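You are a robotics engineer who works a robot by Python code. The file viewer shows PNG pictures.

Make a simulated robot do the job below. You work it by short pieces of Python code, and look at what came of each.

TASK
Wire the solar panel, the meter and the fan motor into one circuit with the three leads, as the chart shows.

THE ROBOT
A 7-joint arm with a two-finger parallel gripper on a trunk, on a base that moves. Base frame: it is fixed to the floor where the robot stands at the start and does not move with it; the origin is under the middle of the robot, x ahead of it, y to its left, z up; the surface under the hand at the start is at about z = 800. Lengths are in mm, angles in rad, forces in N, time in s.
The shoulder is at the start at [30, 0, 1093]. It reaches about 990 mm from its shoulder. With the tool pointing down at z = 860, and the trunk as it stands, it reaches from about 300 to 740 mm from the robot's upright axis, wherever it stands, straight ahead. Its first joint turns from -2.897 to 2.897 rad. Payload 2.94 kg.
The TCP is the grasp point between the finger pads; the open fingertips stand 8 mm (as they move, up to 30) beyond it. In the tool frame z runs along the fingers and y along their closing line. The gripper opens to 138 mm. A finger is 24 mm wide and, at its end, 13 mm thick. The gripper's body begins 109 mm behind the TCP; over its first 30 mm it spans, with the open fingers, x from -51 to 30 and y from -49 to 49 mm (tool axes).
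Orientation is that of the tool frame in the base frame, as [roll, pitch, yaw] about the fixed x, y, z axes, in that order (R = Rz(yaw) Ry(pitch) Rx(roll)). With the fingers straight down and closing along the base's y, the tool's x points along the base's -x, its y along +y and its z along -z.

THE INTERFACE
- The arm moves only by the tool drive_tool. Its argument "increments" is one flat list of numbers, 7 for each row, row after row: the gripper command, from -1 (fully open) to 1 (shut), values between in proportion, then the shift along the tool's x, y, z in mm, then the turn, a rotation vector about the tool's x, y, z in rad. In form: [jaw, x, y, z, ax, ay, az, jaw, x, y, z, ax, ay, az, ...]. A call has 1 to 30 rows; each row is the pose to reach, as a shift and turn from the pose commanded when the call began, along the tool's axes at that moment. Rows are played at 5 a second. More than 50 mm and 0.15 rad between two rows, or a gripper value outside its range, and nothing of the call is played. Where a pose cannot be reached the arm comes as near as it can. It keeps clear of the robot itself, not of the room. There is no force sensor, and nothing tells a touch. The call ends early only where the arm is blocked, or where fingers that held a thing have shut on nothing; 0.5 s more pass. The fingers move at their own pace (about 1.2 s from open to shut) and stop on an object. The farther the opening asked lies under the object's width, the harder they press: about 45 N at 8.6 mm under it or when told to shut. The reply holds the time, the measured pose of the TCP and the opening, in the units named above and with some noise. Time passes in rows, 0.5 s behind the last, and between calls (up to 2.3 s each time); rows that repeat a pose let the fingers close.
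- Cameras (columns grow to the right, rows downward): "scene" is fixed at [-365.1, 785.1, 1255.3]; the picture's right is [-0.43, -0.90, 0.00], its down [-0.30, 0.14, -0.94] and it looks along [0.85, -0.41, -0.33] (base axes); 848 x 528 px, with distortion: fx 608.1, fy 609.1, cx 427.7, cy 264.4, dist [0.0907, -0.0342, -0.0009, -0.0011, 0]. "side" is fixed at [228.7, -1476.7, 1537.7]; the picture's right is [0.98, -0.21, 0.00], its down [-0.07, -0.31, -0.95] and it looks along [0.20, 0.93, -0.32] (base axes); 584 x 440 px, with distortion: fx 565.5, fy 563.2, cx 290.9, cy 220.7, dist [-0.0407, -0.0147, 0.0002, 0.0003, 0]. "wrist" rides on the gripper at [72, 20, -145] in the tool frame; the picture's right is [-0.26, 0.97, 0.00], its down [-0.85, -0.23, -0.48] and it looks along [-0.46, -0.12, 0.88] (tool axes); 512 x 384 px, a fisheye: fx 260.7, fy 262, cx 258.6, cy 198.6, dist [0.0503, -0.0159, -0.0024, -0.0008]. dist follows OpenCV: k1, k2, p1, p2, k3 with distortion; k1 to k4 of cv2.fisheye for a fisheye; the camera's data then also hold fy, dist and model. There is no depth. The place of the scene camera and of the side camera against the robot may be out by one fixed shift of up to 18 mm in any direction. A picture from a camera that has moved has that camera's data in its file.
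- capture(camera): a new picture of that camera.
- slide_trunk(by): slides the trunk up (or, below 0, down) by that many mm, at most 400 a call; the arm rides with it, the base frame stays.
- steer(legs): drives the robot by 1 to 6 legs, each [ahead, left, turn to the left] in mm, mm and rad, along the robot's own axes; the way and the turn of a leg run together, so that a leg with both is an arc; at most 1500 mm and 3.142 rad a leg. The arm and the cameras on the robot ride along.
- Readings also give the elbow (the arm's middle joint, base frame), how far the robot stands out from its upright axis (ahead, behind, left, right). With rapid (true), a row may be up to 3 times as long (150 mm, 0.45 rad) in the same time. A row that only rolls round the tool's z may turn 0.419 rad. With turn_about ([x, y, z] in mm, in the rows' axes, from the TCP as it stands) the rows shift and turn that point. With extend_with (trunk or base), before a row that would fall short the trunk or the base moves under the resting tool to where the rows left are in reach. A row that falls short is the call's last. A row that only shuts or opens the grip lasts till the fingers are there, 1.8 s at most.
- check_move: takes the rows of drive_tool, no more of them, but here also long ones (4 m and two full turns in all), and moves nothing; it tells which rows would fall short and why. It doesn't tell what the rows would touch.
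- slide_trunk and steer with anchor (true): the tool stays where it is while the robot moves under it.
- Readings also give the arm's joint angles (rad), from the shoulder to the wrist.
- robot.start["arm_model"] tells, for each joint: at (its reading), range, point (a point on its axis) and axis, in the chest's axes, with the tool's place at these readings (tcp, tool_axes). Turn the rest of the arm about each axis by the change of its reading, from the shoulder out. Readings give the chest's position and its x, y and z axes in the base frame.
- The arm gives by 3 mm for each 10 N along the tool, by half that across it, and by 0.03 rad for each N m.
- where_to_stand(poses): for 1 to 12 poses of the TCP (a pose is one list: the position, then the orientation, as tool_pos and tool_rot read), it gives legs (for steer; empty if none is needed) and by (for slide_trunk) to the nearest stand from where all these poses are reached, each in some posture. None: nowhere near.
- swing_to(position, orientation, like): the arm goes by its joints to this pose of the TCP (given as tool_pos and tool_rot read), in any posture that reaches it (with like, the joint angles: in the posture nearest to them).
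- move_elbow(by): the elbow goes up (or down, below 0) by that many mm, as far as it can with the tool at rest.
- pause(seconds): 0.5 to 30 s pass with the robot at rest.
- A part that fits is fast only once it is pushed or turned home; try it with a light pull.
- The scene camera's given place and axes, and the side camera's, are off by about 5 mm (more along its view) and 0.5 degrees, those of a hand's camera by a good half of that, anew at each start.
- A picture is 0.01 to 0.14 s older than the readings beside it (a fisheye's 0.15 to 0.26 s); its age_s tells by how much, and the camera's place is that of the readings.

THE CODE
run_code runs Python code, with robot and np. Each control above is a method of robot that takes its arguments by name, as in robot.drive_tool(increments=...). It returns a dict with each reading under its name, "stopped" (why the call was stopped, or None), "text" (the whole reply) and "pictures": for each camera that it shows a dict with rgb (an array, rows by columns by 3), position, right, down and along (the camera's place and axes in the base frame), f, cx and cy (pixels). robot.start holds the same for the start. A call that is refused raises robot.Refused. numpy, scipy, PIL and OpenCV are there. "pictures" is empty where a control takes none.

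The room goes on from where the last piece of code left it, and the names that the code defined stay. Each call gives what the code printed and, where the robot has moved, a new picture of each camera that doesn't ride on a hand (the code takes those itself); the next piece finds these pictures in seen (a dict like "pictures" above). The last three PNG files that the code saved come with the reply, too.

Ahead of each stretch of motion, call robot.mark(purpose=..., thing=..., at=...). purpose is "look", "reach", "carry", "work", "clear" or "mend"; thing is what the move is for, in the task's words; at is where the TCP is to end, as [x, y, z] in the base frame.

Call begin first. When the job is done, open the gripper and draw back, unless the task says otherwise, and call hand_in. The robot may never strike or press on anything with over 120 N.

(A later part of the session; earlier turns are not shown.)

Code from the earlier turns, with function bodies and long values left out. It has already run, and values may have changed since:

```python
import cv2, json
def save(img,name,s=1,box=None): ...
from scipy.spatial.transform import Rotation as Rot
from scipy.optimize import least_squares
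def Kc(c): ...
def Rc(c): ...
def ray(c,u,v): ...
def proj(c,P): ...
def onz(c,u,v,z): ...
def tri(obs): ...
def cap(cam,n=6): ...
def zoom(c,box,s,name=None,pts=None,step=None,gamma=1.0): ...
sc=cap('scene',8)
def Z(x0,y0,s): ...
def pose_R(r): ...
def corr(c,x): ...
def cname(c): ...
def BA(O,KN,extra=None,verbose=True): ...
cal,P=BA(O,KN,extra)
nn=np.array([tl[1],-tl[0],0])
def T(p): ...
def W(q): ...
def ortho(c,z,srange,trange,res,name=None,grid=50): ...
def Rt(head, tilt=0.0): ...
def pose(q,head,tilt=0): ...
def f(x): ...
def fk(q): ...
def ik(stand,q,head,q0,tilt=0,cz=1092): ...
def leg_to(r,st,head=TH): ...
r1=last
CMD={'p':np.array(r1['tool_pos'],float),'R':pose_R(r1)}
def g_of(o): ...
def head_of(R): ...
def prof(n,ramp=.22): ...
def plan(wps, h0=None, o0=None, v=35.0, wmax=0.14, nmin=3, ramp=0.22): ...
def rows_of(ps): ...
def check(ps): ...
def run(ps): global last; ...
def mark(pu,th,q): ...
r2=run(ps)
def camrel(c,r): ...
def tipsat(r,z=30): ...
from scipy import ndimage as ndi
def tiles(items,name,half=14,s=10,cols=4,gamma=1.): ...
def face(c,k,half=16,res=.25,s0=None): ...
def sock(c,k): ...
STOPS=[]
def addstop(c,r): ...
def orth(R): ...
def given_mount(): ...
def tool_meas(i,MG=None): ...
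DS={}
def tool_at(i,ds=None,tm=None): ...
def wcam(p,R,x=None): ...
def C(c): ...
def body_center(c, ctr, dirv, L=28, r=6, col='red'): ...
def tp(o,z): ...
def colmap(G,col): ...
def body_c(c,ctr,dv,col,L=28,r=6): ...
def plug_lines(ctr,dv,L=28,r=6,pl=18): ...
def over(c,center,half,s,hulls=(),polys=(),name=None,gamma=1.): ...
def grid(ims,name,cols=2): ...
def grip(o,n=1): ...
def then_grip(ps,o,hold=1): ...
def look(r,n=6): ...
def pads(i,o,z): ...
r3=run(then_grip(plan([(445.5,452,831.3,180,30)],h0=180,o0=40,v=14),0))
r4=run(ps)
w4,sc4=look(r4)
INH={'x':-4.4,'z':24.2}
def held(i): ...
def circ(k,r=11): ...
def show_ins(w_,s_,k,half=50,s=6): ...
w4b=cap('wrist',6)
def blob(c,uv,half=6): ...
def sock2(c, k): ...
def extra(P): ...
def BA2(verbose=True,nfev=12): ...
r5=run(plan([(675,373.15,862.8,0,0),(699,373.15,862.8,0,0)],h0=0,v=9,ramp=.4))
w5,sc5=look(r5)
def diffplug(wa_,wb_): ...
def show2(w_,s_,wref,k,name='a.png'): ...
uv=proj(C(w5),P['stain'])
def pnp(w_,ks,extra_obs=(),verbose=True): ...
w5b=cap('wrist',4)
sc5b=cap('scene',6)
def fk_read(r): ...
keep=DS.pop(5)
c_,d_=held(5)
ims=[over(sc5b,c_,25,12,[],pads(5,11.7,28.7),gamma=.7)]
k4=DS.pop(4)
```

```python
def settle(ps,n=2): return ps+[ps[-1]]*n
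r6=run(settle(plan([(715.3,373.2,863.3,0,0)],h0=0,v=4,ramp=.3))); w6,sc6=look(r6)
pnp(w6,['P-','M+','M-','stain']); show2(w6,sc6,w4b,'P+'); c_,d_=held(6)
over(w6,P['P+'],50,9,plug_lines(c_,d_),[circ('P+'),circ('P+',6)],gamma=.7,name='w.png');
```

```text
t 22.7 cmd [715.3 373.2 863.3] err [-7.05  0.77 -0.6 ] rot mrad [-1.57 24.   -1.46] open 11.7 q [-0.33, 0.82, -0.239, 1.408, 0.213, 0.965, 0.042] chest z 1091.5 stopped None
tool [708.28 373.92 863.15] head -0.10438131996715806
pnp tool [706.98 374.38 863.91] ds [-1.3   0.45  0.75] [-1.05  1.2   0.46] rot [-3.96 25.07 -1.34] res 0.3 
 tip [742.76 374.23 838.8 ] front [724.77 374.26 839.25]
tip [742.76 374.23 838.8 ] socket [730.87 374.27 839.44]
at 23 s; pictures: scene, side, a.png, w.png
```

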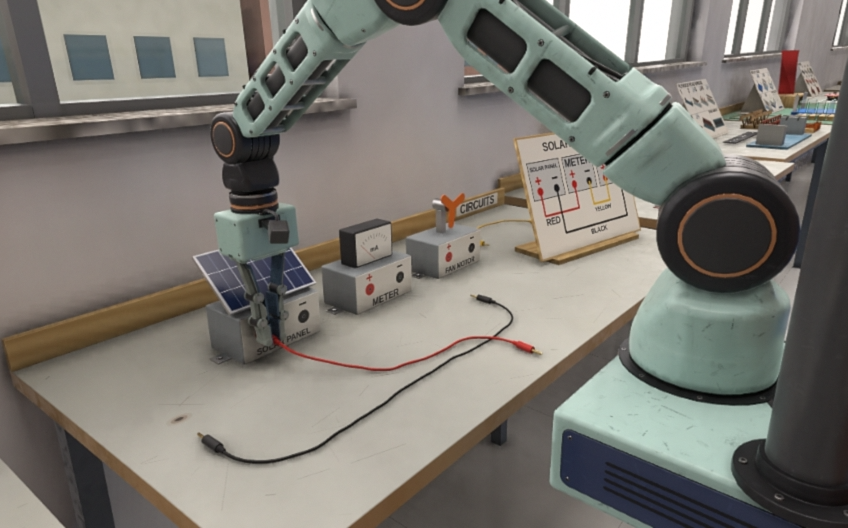

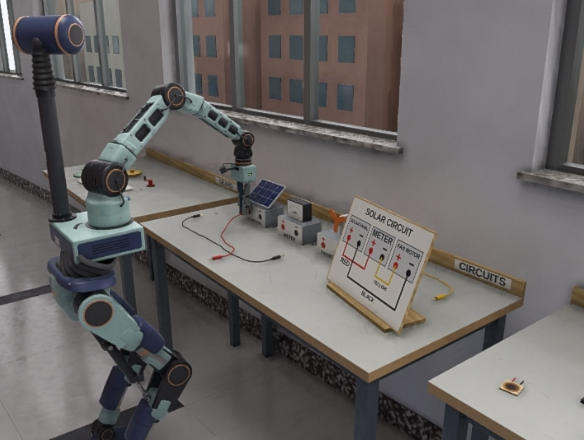

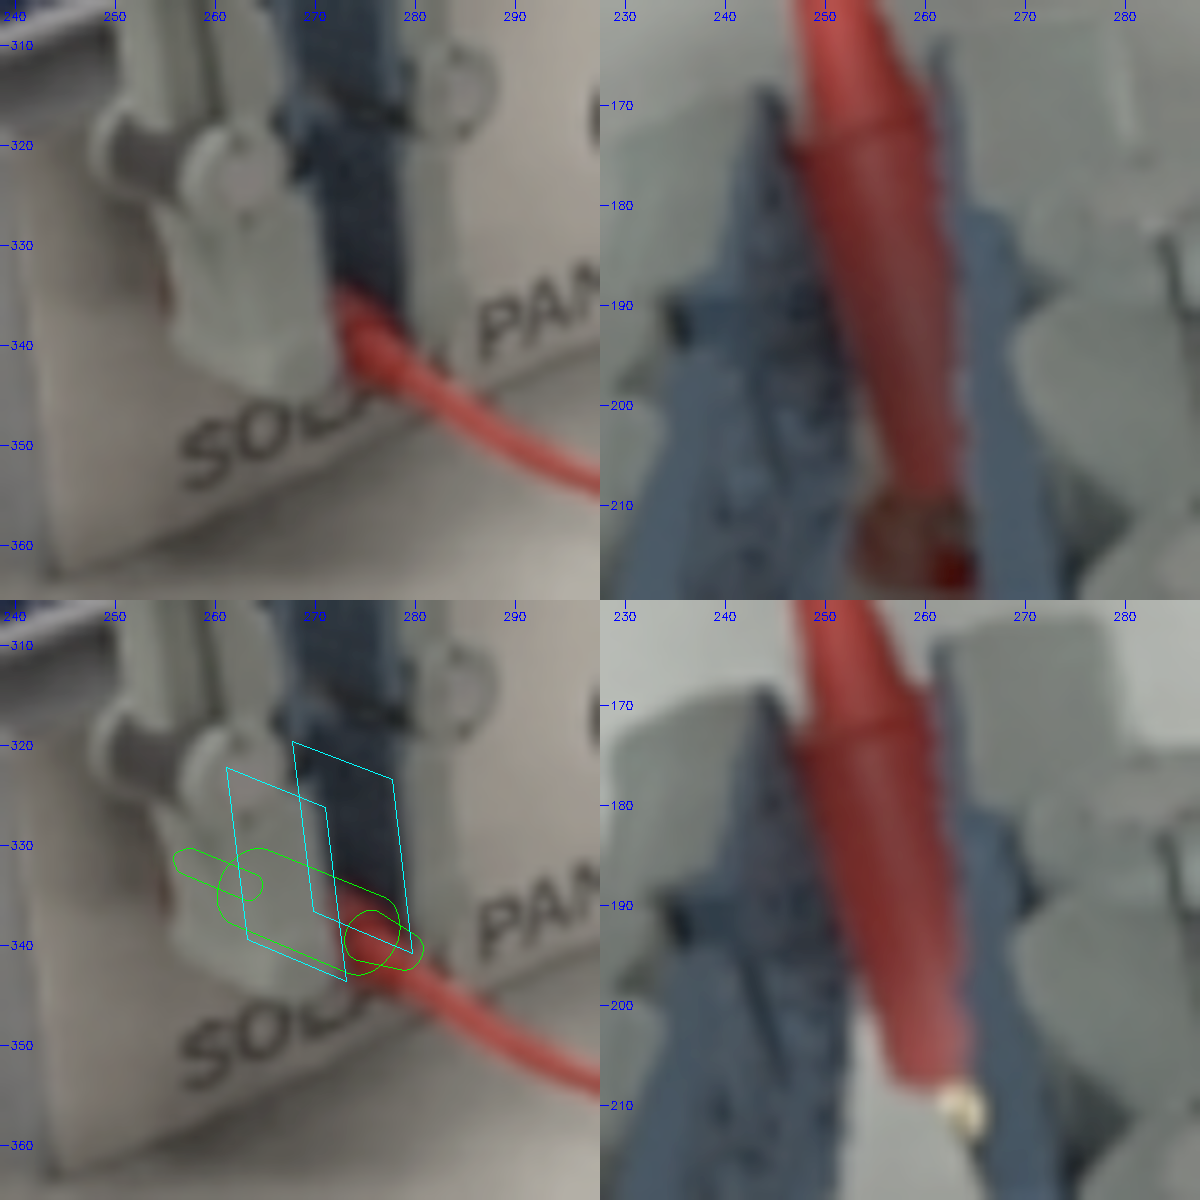

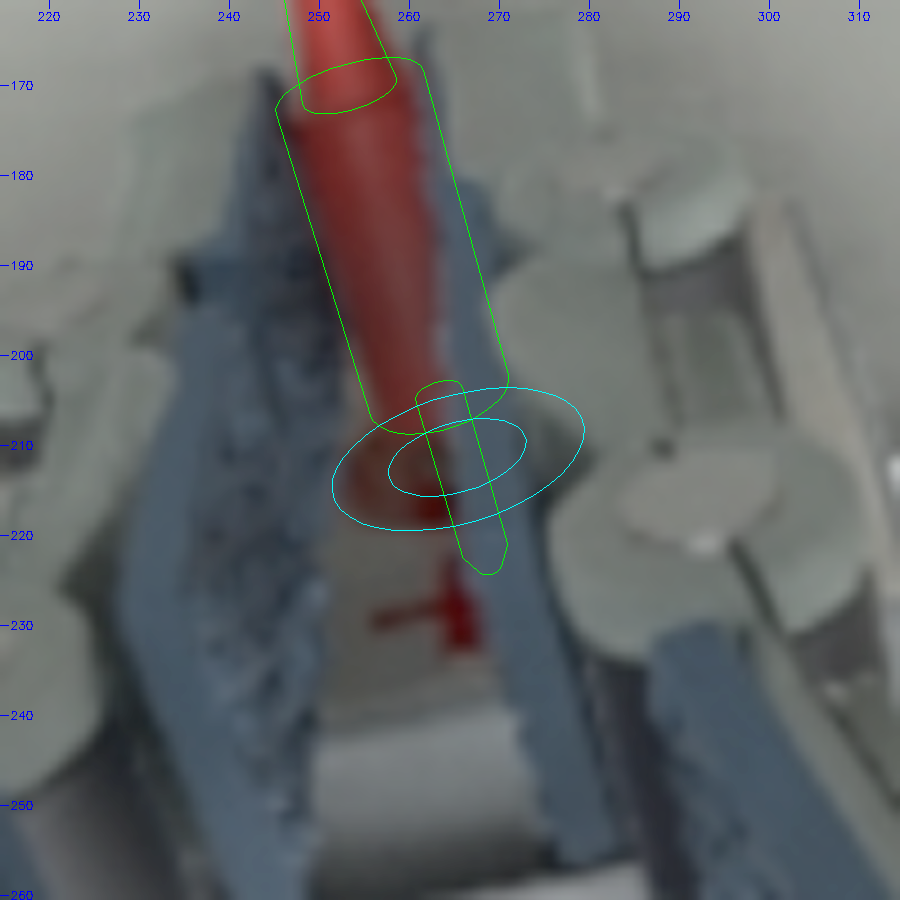

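```python
for r in (r4,r5,r6): print(r['text'],'\n',T(r['chest position']),T(r['elbow']),T(fk_read(r)[0]))
sd6=cap('side',10); w6b=cap('wrist',12); w6b['stop']=6
def shift(a_,b_,box):
    x0,y0,x1,y1=box; A=colmap(a_['rgb'],'red'); B=colmap(b_['rgb'],'red'); yy,xx=np.mgrid[y0:y1,x0:x1]
    return least_squares(lambda d:(ndi.map_coordinates(B,[yy+d[1],xx+d[0]],order=1)*d[2]-A[y0:y1,x0:x1]).ravel(),[.1,.1,1]).x
print(shift(w4b,w5,(240,150,265,185)),shift(w4b,w6b,(240,150,265,185)))
c_,d_=held(6)
grid([over(sd6,c_,15,20,gamma=.7),over(sd6,c_,15,20,plug_lines(c_,d_),[circ('P+')]+pads(6,11.7,28.7),gamma=.7),zoom(w6b,(245,195,275,225),20,gamma=.5),zoom(w5,(245,195,275,225),20,gamma=.5)],'a.png')
grid([cv2.resize(face(w6b,'P-',15,.1)[0],None,fx=2,fy=2),cv2.resize(face(w4b,'P+',15,.1)[0],None,fx=2,fy=2),cv2.resize(face(w6b,'M+',15,.1)[0],None,fx=2,fy=2),cv2.resize(face(sc,'P+',15,.1)[0],None,fx=2,fy=2)],'b.png')
```

```text
t: 18.6
tool_pos: [425.3, 607.9, 863.9]
tool_rot: [-3.139, 0.002, -2.712]
opening: 11.7
joint angles: [-0.393, 0.649, -0.251, 1.733, 0.211, 0.784, 0.044]
elbow: [185.8, 477.0, 1357.8]
joints allow a turn about the tool's z of: [3.491, -4.014]
trunk travel left (down, up): [-313.0, 140.0]
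robot x, y, heading: [-10.9, 291.4, 0.434]
stands out: [581.0, 283.0, 292.0, 283.0]
chest position: [-12.0, 292.9, 1092.9]
chest axes: [[0.9077, 0.4197, -0.0001], [-0.4197, 0.9077, 0.0], [0.0001, 0.0001, 1.0]] 
 [ 111.48  271.12 1092.9 ] [ 368.11  355.73 1357.8 ] [641.49 375.26 864.01]
t: 20.9
tool_pos: [478.2, 632.7, 861.8]
tool_rot: [-3.138, -0.003, -2.712]
opening: 11.7
joint angles: [-0.342, 0.78, -0.243, 1.489, 0.213, 0.902, 0.038]
elbow: [217.8, 493.2, 1325.7]
joints allow a turn about the tool's z of: [3.491, -3.84]
trunk travel left (down, up): [-313.0, 140.0]
robot x, y, heading: [-10.9, 291.4, 0.434]
stands out: [639.0, 283.0, 292.0, 283.0]
chest position: [-12.0, 292.8, 1092.9]
chest axes: [[0.9077, 0.4197, 0.0], [-0.4197, 0.9077, 0.0], [0.0, 0.0, 1.0]] 
 [ 111.44  271.03 1092.9 ] [ 403.96  357.08 1325.7 ] [698.55 372.71 861.81]
t: 22.7
tool_pos: [487.2, 635.7, 862.7]
tool_rot: [-3.14, -0.024, -2.712]
opening: 11.7
joint angles: [-0.33, 0.82, -0.239, 1.408, 0.213, 0.965, 0.042]
elbow: [226.3, 499.6, 1314.0]
joints allow a turn about the tool's z of: [3.491, -3.665]
trunk travel left (down, up): [-313.0, 140.0]
robot x, y, heading: [-11.0, 291.4, 0.434]
stands out: [652.0, 283.0, 292.0, 283.0]
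chest position: [-12.8, 291.7, 1091.5]
chest axes: [[0.9077, 0.4197, 0.002], [-0.4197, 0.9077, 0.0002], [-0.0017, -0.001, 1.0]] 
 [ 110.26  270.36 1091.5 ] [ 414.35  359.34 1314.  ] [708.49 374.03 862.4 ]
[-0.   -0.2   0.95] [-0.21 -0.96  1.02]
at 23 s; pictures: a.png, b.png
```

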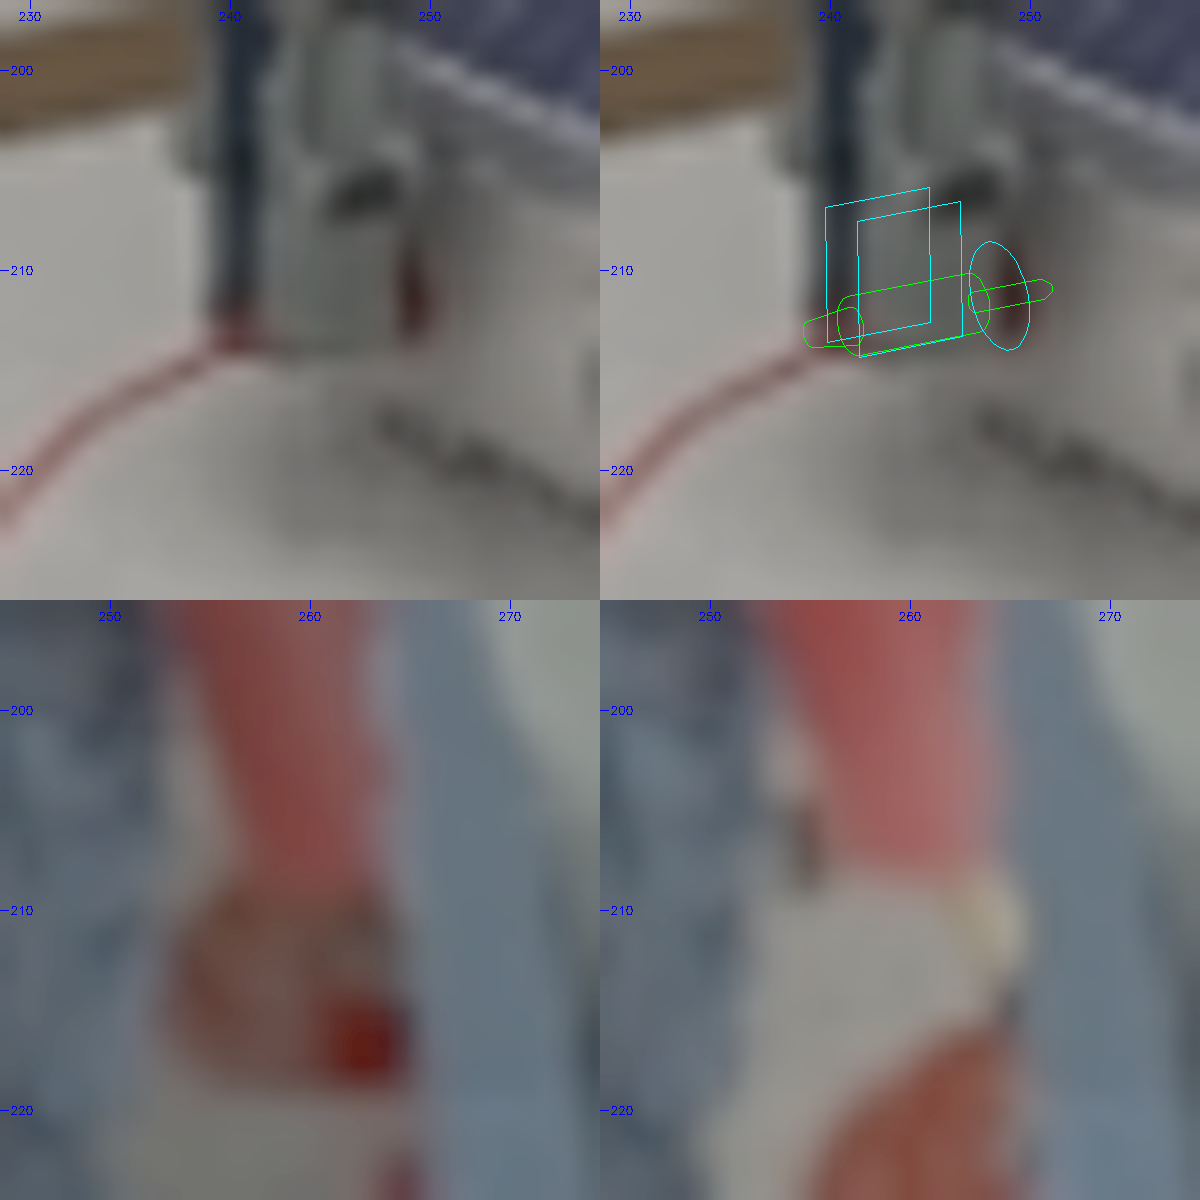

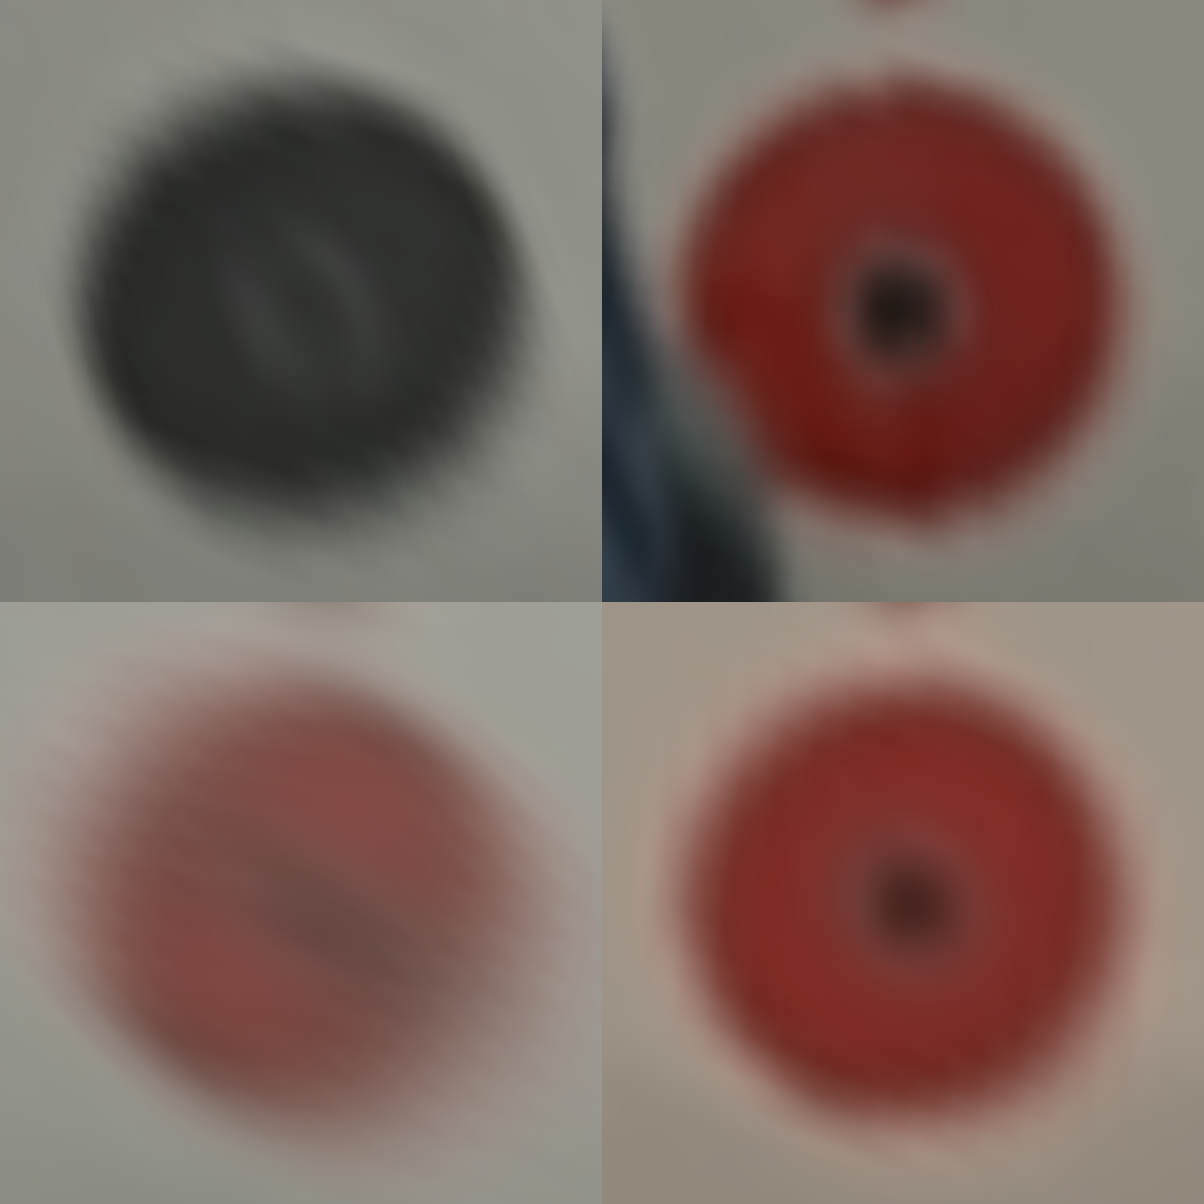

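```python
def lin(q,head=0,tilt_mrad=0,o=0,n=4):
    p1=W(q); R1=Rt(head,np.degrees(tilt_mrad/1000)); rv=Rot.from_matrix(CMD['R'].T@R1).as_rotvec()
    return [(CMD['p']+(p1-CMD['p'])*s_,CMD['R']@Rot.from_rotvec(rv*s_).as_matrix(),g_of(o)) for s_ in prof(n,.3)]
def chest(r): print('chest',T(r['chest position']),T(r['chest axes'][2])*1000)
print(T(Rot.from_matrix(Rt(0,1)@Rt(0).T).as_rotvec())*1000)
r7=run(settle(lin((717.5,373.2,863.0),0,22,0,3))); chest(r7); w7,sc7=look(r7)
pnp(w7,['P-','M+','M-','stain']); show2(w7,sc7,w6b,'P+'); print(shift(w6b,w7,(240,150,265,185)))
```

```text
[ -0.   -17.45   0.  ]
t 23.8 cmd [717.5 373.2 863. ] err [-9.16  0.73 -0.7 ] rot mrad [-1.57 34.   -1.49] open 11.7 q [-0.332, 0.813, -0.239, 1.424, 0.213, 0.942, 0.038] chest z 1091.5 stopped None
chest [ 110.07  270.45 1091.5 ] [  -2.28   -0.16 1000.  ]
tool [708.32 374.12 862.79] head -0.06770936000238337
pnp tool [707.17 374.27 863.53] ds [-1.15  0.15  0.74] [0.1  1.12 0.17] rot [-1.98 12.96 -1.  ] res 0.3 
 tip [743.25 374.18 838.86] front [725.26 374.2  839.09]
tip [743.25 374.18 838.86] socket [730.87 374.27 839.44]
[0.07 0.11 0.96]
at 24 s; pictures: scene, side, a.png
```

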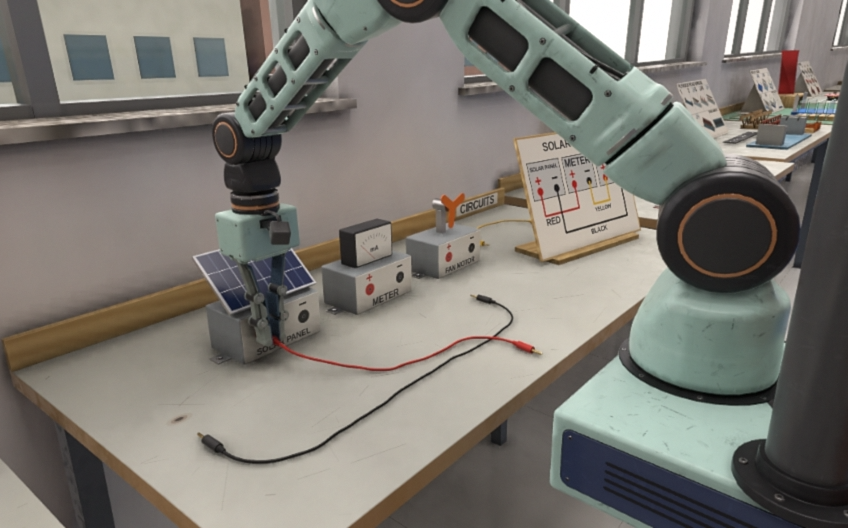

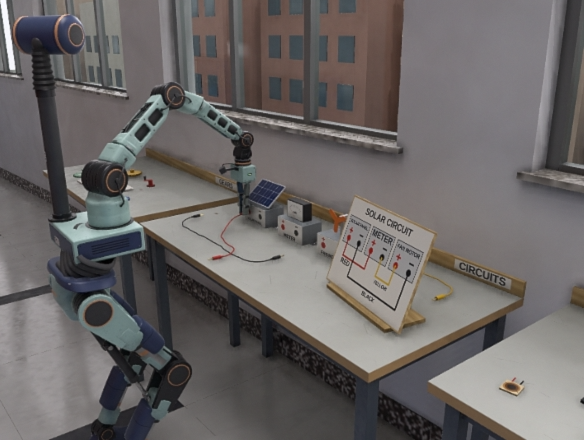

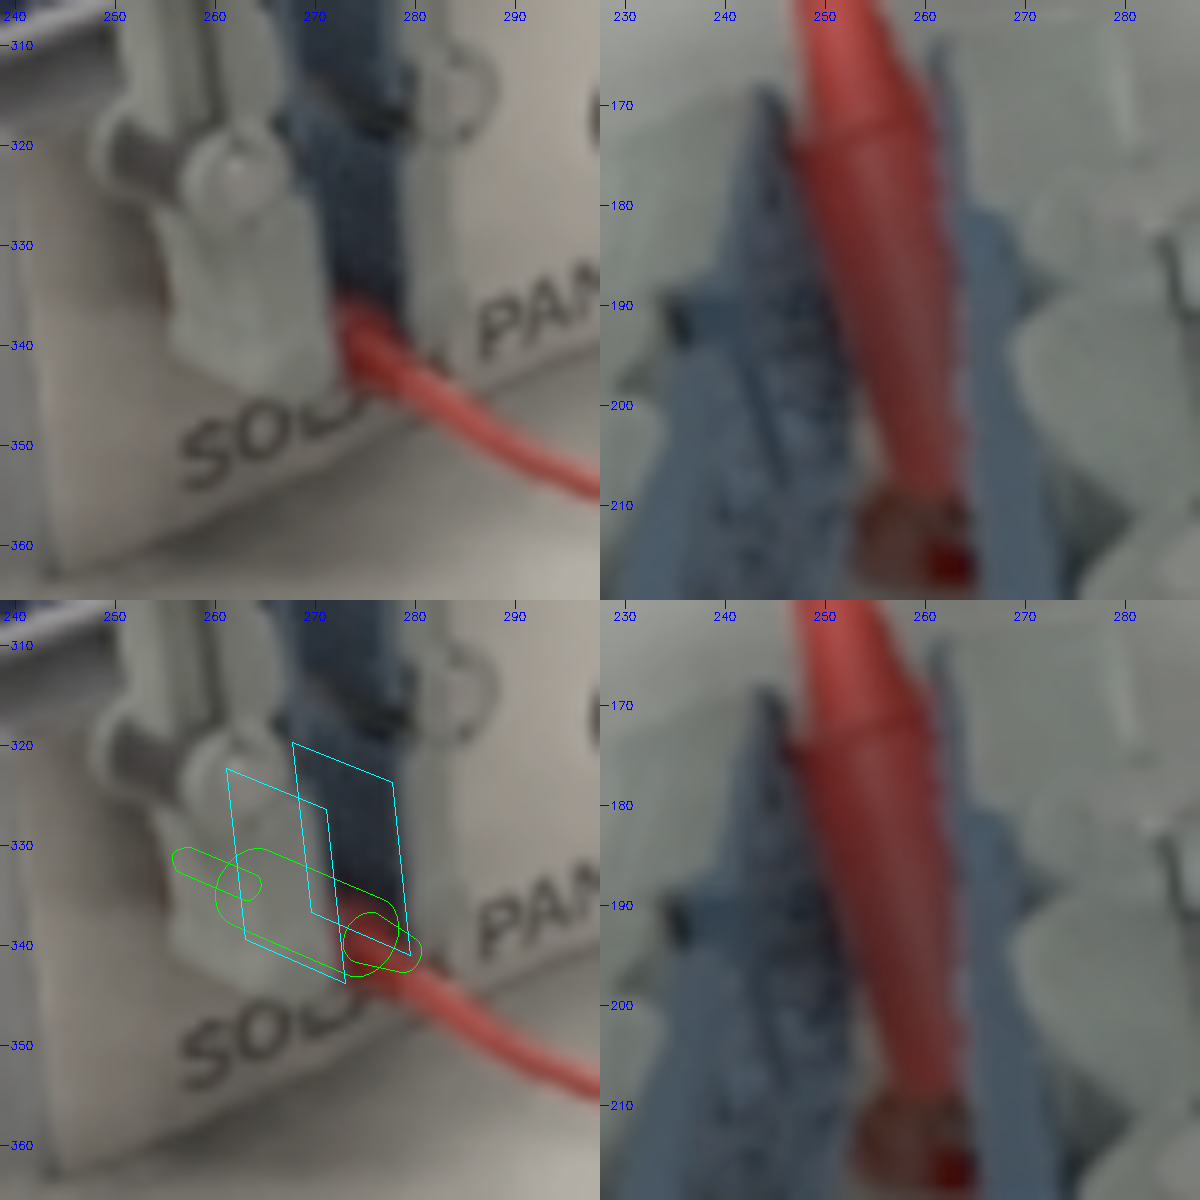

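```python
mark('work','red lead in solar panel +, light pull',(705,374,863))
r8=run(settle(lin((704.8,373.2,863.2),0,0,0,4))); chest(r8); w8,sc8=look(r8)
pnp(w8,['P-','M+','M-','stain']); show2(w8,sc8,w7,'P+'); print(shift(w7,w8,(240,150,265,185)))
```

```text
t 25.1 cmd [704.8 373.2 863.2] err [ 3.32  0.72 -1.  ] rot mrad [-2.59  2.   -1.48] open 11.7 q [-0.333, 0.798, -0.239, 1.449, 0.211, 0.922, 0.038] chest z 1092.4 stopped None
chest [ 111.59  272.06 1092.4 ] [   0.45    0.01 1000.  ]
tool [708.11 374.01 862.47] head -0.06450405486597924
pnp tool [707.   374.23 863.42] ds [-1.1   0.21  0.95] [0.08 0.99 1.14] rot [-1.27  3.05  0.01] res 0.2 
 tip [743.33 374.2  839.11] front [725.33 374.2  839.16]
tip [743.33 374.2  839.11] socket [730.87 374.27 839.44]
[ 0.01 -0.04  1.01]
at 25 s; pictures: scene, side, a.png
```

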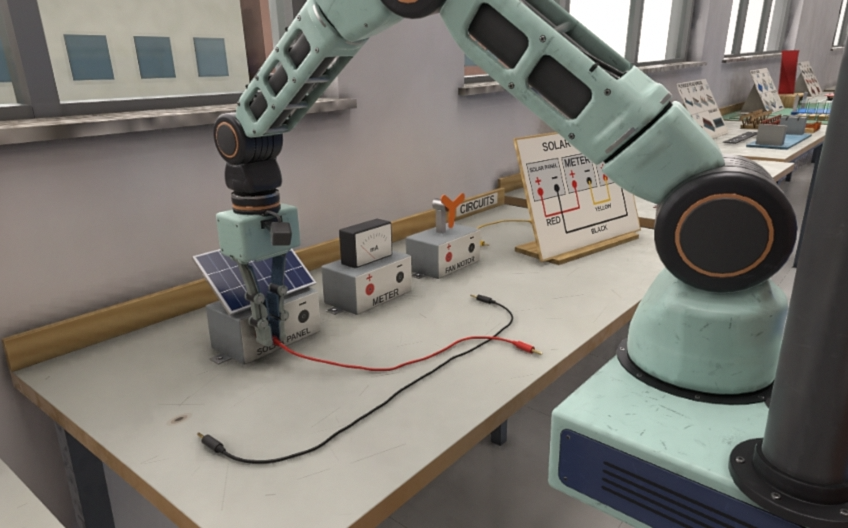

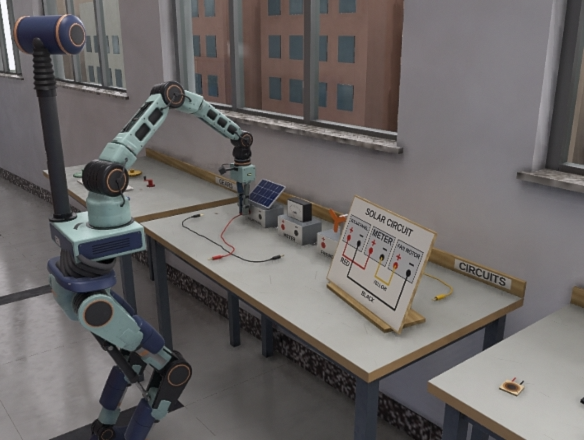

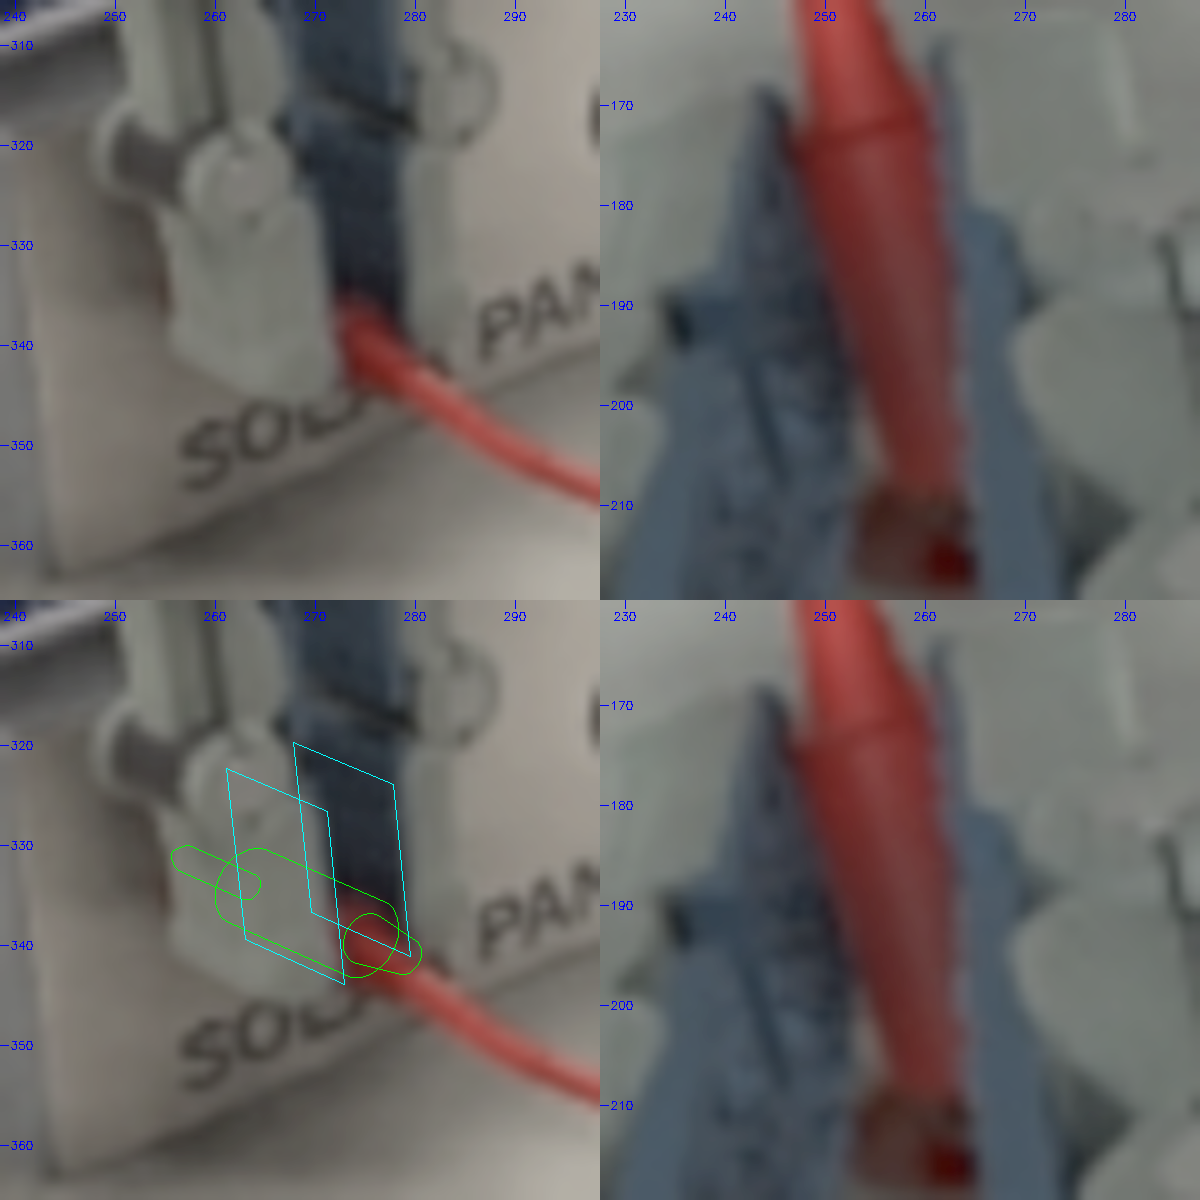

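```python
def hd(h): return W([np.cos(np.radians(h)),np.sin(np.radians(h)),0])
def fit_plug(cs,q0,h0,col,z=806.6,free_z=False):
    # fit s,t,heading of a lying plug to the colour masks in several pictures
    def parts(cc,x):
        ctr=W([x[0],x[1],z]); pl=plug_lines(ctr,hd(x[2])); return [proj(cc,pl[0]),proj(cc,pl[2])]
    def rend(pl,box):
        x0,y0,x1,y1=box; m=np.zeros(((y1-y0)*8,(x1-x0)*8),np.uint8)
        for p_ in pl: cv2.fillConvexPoly(m,cv2.convexHull((((p_-(x0,y0)+.5)*8-.5)*16).astype(np.int32)),255,cv2.LINE_AA,4)
        return cv2.GaussianBlur(cv2.resize(m.astype(np.float32)/255,(x1-x0,y1-y0),interpolation=cv2.INTER_AREA),(0,0),.7)
    from scipy.optimize import minimize
    x=np.array([q0[0],q0[1],h0],float)
    for it in range(2):
        D=[]
        for c in cs:
            cc=C(c); pl=np.vstack(parts(cc,x)); H,Wd=c['rgb'].shape[:2]
            box=[*np.maximum(0,np.floor(pl.min(0)-7)).astype(int),*np.minimum((Wd,H),np.ceil(pl.max(0)+8)).astype(int)]
            G=colmap(c['rgb'][box[1]:box[3],box[0]:box[2]],col); ctr=W([x[0],x[1],z]); dv=hd(x[2])
            ex=rend([proj(cc,plug_lines(ctr-dv*42,dv,36,7)[0]),proj(cc,plug_lines(ctr+dv*24,dv,19,2.8)[0])],box)
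            near=cv2.dilate(rend(parts(cc,x),box),np.ones((9,9)))>.3
            D.append((cc,box,G,(ex<.3)&near))
        f=lambda x: sum((((rend(parts(cc,x),box)-G)*wt)**2).sum() for cc,box,G,wt in D)
        x=minimize(f,x,method='Nelder-Mead',options={'initial_simplex':x+np.r_[np.zeros((1,3)),np.diag([2,2,5.])],'xatol':.03,'fatol':.01}).x
    return x
sd8=cap('side',6)
print(T(onz(C(sc8),524.5,345.5,806.6)),T(onz(C(sc8),541,354.5,806.6)))
q=T(onz(C(sc8),524.5,345.5,806.6)); x=fit_plug([sc8,sd8],q,175,'red'); print(x)
ctr=W([x[0],x[1],806.6])
grid([over(c,ctr,25,12,plug_lines(ctr,hd(x[2]))) for c in (sc8,sd8)],'a.png')
ortho(sc8,805,(350,780),(-100,620),.6,'b.png');
```

```text
[432.   104.36 806.6 ] [397.34 114.14 806.6 ]
[432.17 106.26 174.75]
at 25 s; pictures: a.png, b.png
```

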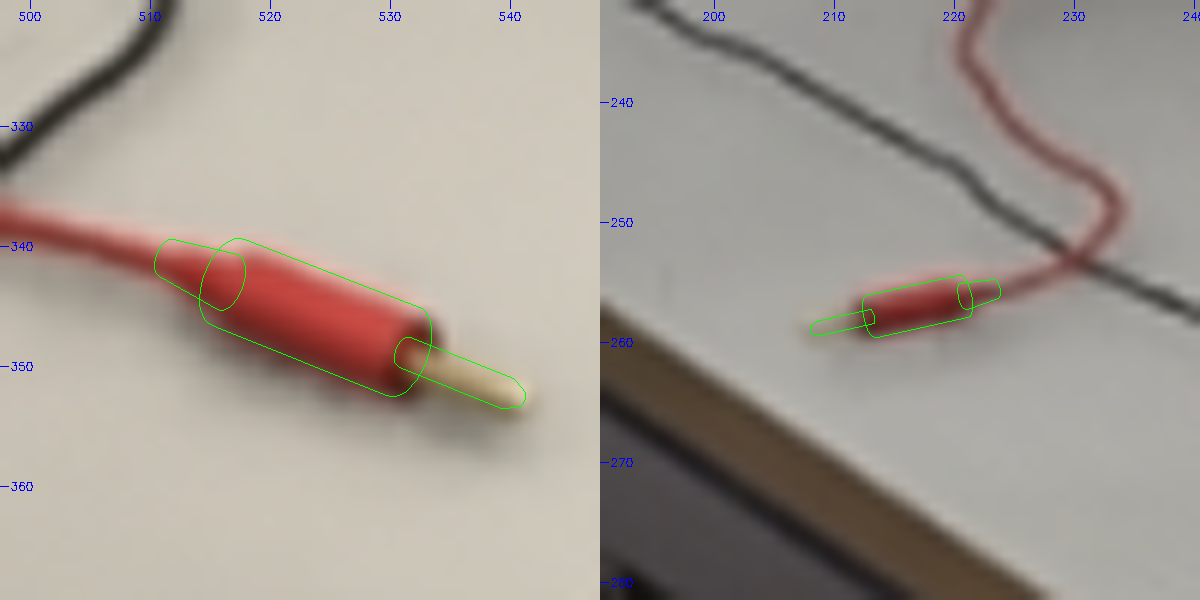

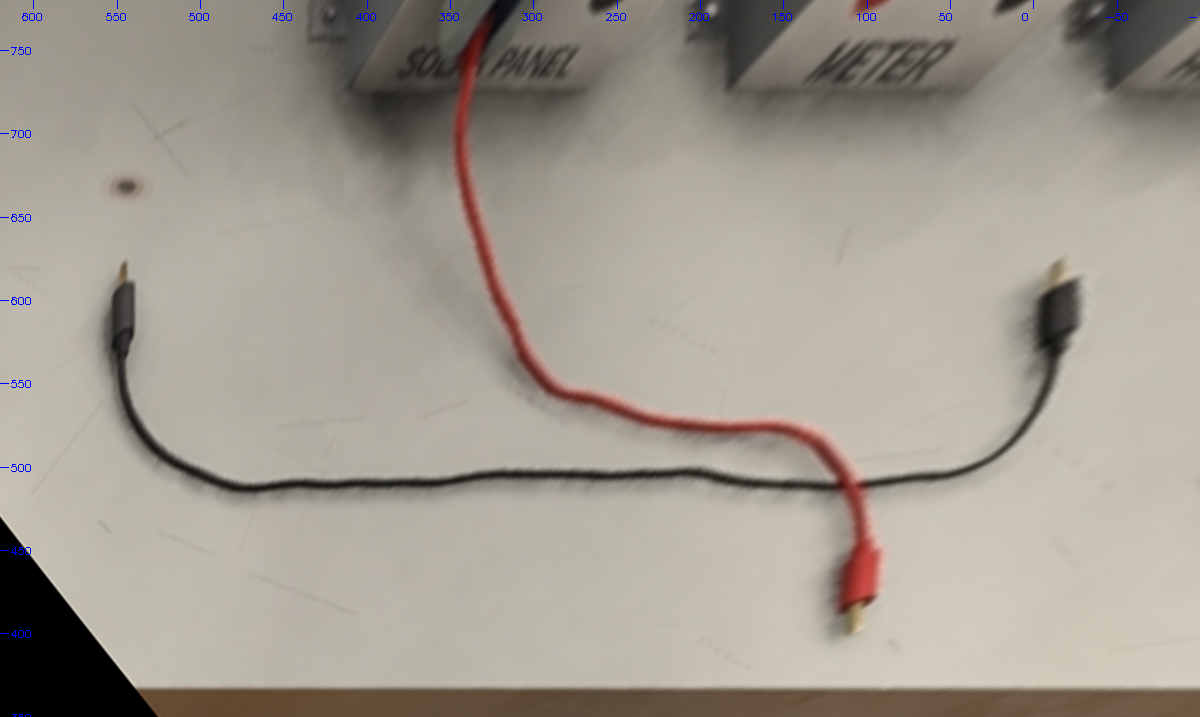

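```python
mark('clear','red lead in solar panel +',(690,372,900))
r=run(lin((706.5,373.2,863.2),0,0,32,2))
ps=plan([(690,371,900,-8,36),(560,240,925,-98,40),(434.2,105.3,870,-185,40)],h0=0,o0=32,wmax=.145,ramp=.2)
check(ps)
chk=robot.check_move(increments=rows_of(ps[:30]))
if 'every row' in chk['text']:
    mark('reach','red lead, free plug',(435,106,831))
    r9=run(settle(ps,1)); w9,sc9=look(r9); chest(r9)
    x=fit_plug([w9],(431,106),175,'red'); print(x)
    ctr=W([x[0],x[1],806.6]); c_=P['P+']-nn*(14+5.5)
    grid([over(c,ctr,35,8,plug_lines(ctr,hd(x[2]))) for c in (sc9,w9)]+[over(sc9,c_,20,14,gamma=.7),over(sc9,c_,20,14,plug_lines(c_,nn),gamma=.7)],'a.png')
```

```text
t 26.3 cmd [706.5 373.2 863.2] err [ 0.42  1.94 -0.3 ] rot mrad [-2.59  2.   -1.48] open 31.6 q [-0.335, 0.798, -0.239, 1.449, 0.211, 0.922, 0.038] chest z 1092.4 stopped None
29 every row is in reach
t 32.4 cmd [434.2 105.3 870. ] err [1.3 0.4 0.2] rot mrad [ 1.24 -4.12  1.2 ] open 39.7 q [-0.422, 0.508, -1.07, 2.344, 0.752, 0.679, 2.012] chest z 1092.5 stopped None
tool [434.9  105.97 871.22] head 175.08986894149572
chest [ 111.14  272.05 1092.5 ] [   0.    0. 1000.]
[430.42 106.1  174.69]
at 32 s; pictures: scene, side, a.png
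```

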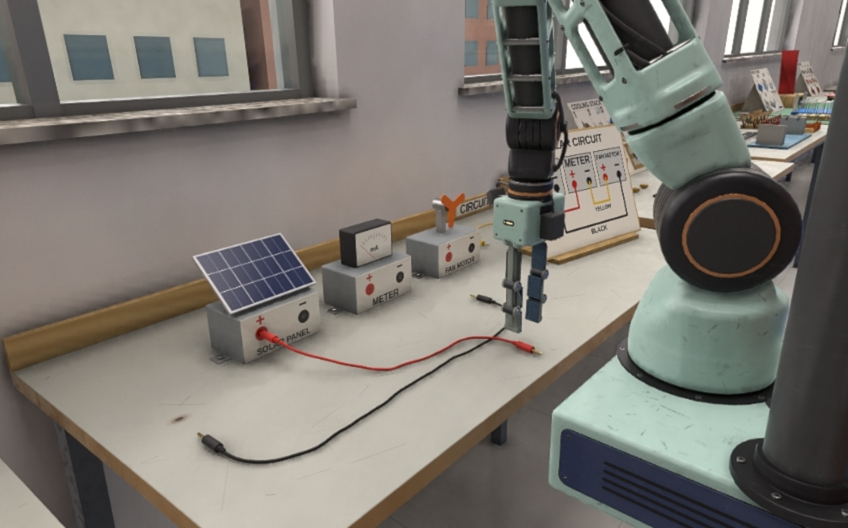

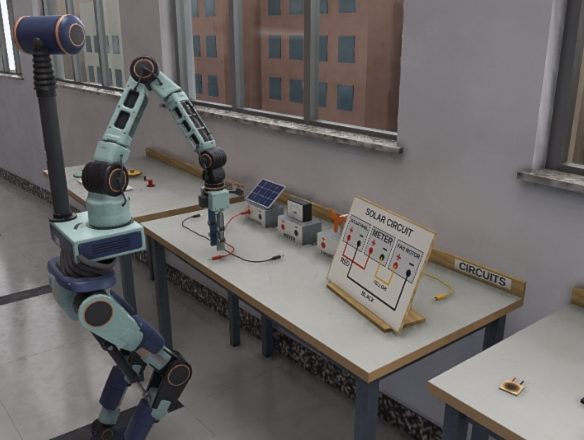

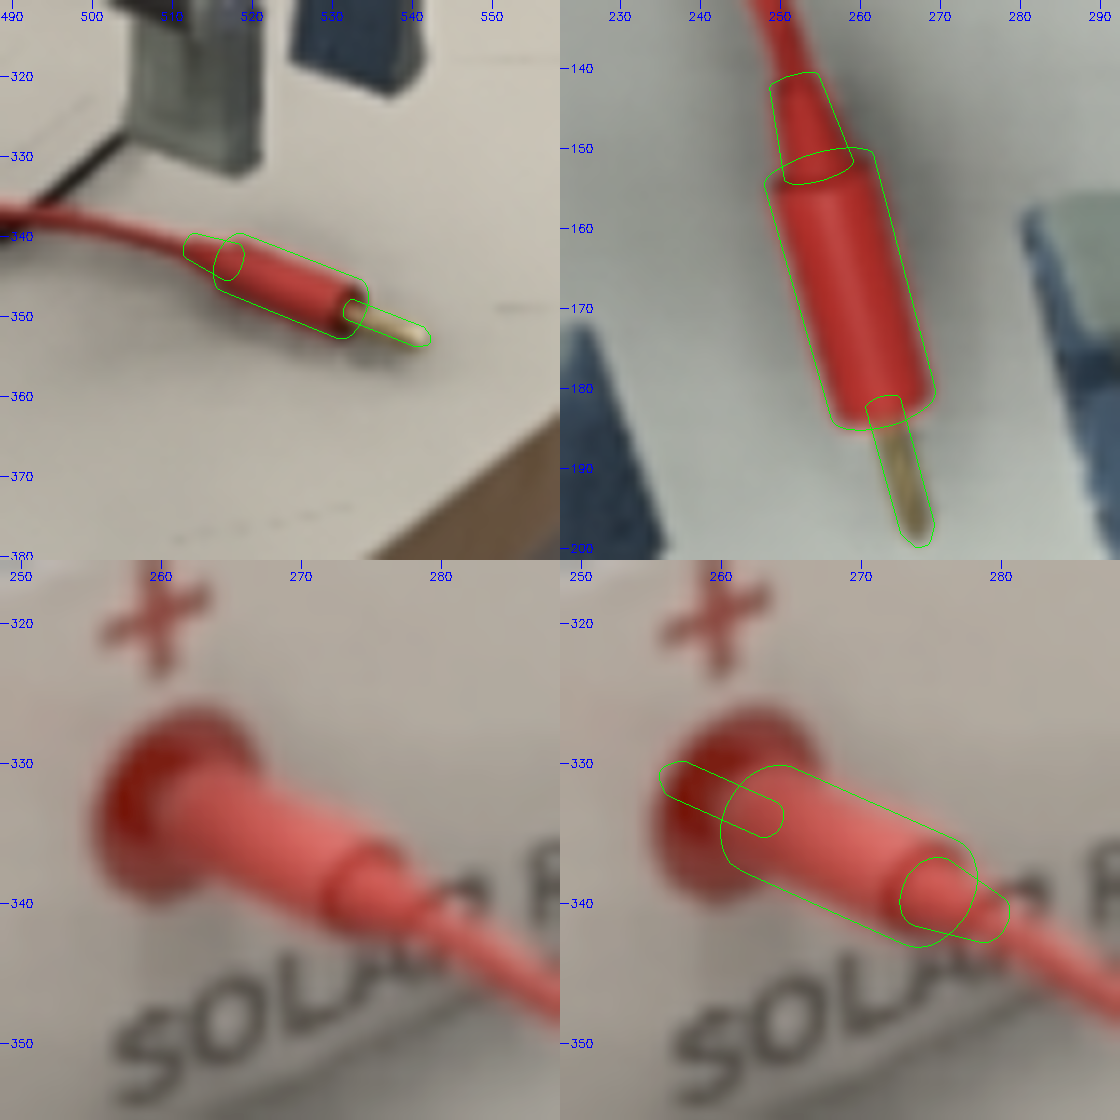

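```python
def grasp_pose(x,back=4.2,off=(.6,.7)):
    h=np.radians(x[2]); return (x[0]-back*np.cos(h)-off[0],x[1]-back*np.sin(h)-off[1])
xRR=x.copy(); g=grasp_pose(x)
r10=run(then_grip(plan([(g[0],g[1],831.2,x[2]-360,30)],h0=-185,o0=40,v=14),0)); w10,sc10=look(r10)
def inhand(w_,x,col):
    p,R=tool_at(w_['stop']); q=R.T@(W([x[0],x[1],806.8])-p); print('in hand',q); return q
q=inhand(w10,xRR,'red'); INH.update(x=q[0],z=q[2]); c_,d_=held(w10['stop'])
grid([over(sc10,c_,30,10,plug_lines(c_,d_),gamma=.8),over(w10,c_,30,10,plug_lines(c_,d_),gamma=.7),over(sc10,c_,30,10,gamma=.8),over(w10,c_,30,10,gamma=.7)],'a.png')
grid([over(sc9,P['P+']-nn*20,16,18,plug_lines(P['P+']-nn*(14+g_),nn),gamma=.8) for g_ in (0,2,4,6)],'b.png')
```

```text
t 34.5 cmd [434.   105.01 831.2 ] err [ 1.5  -0.75 -0.1 ] rot mrad [ 0.13 -5.03  0.6 ] open 12.0 q [-0.29, 0.588, -0.913, 2.353, 0.904, 0.595, 1.895] chest z 1092.5 stopped None
tool [435.3  105.5  831.44] head 174.70085246041327
in hand [-5.04 -0.14 24.62]
at 35 s; pictures: scene, side, a.png, b.png
```

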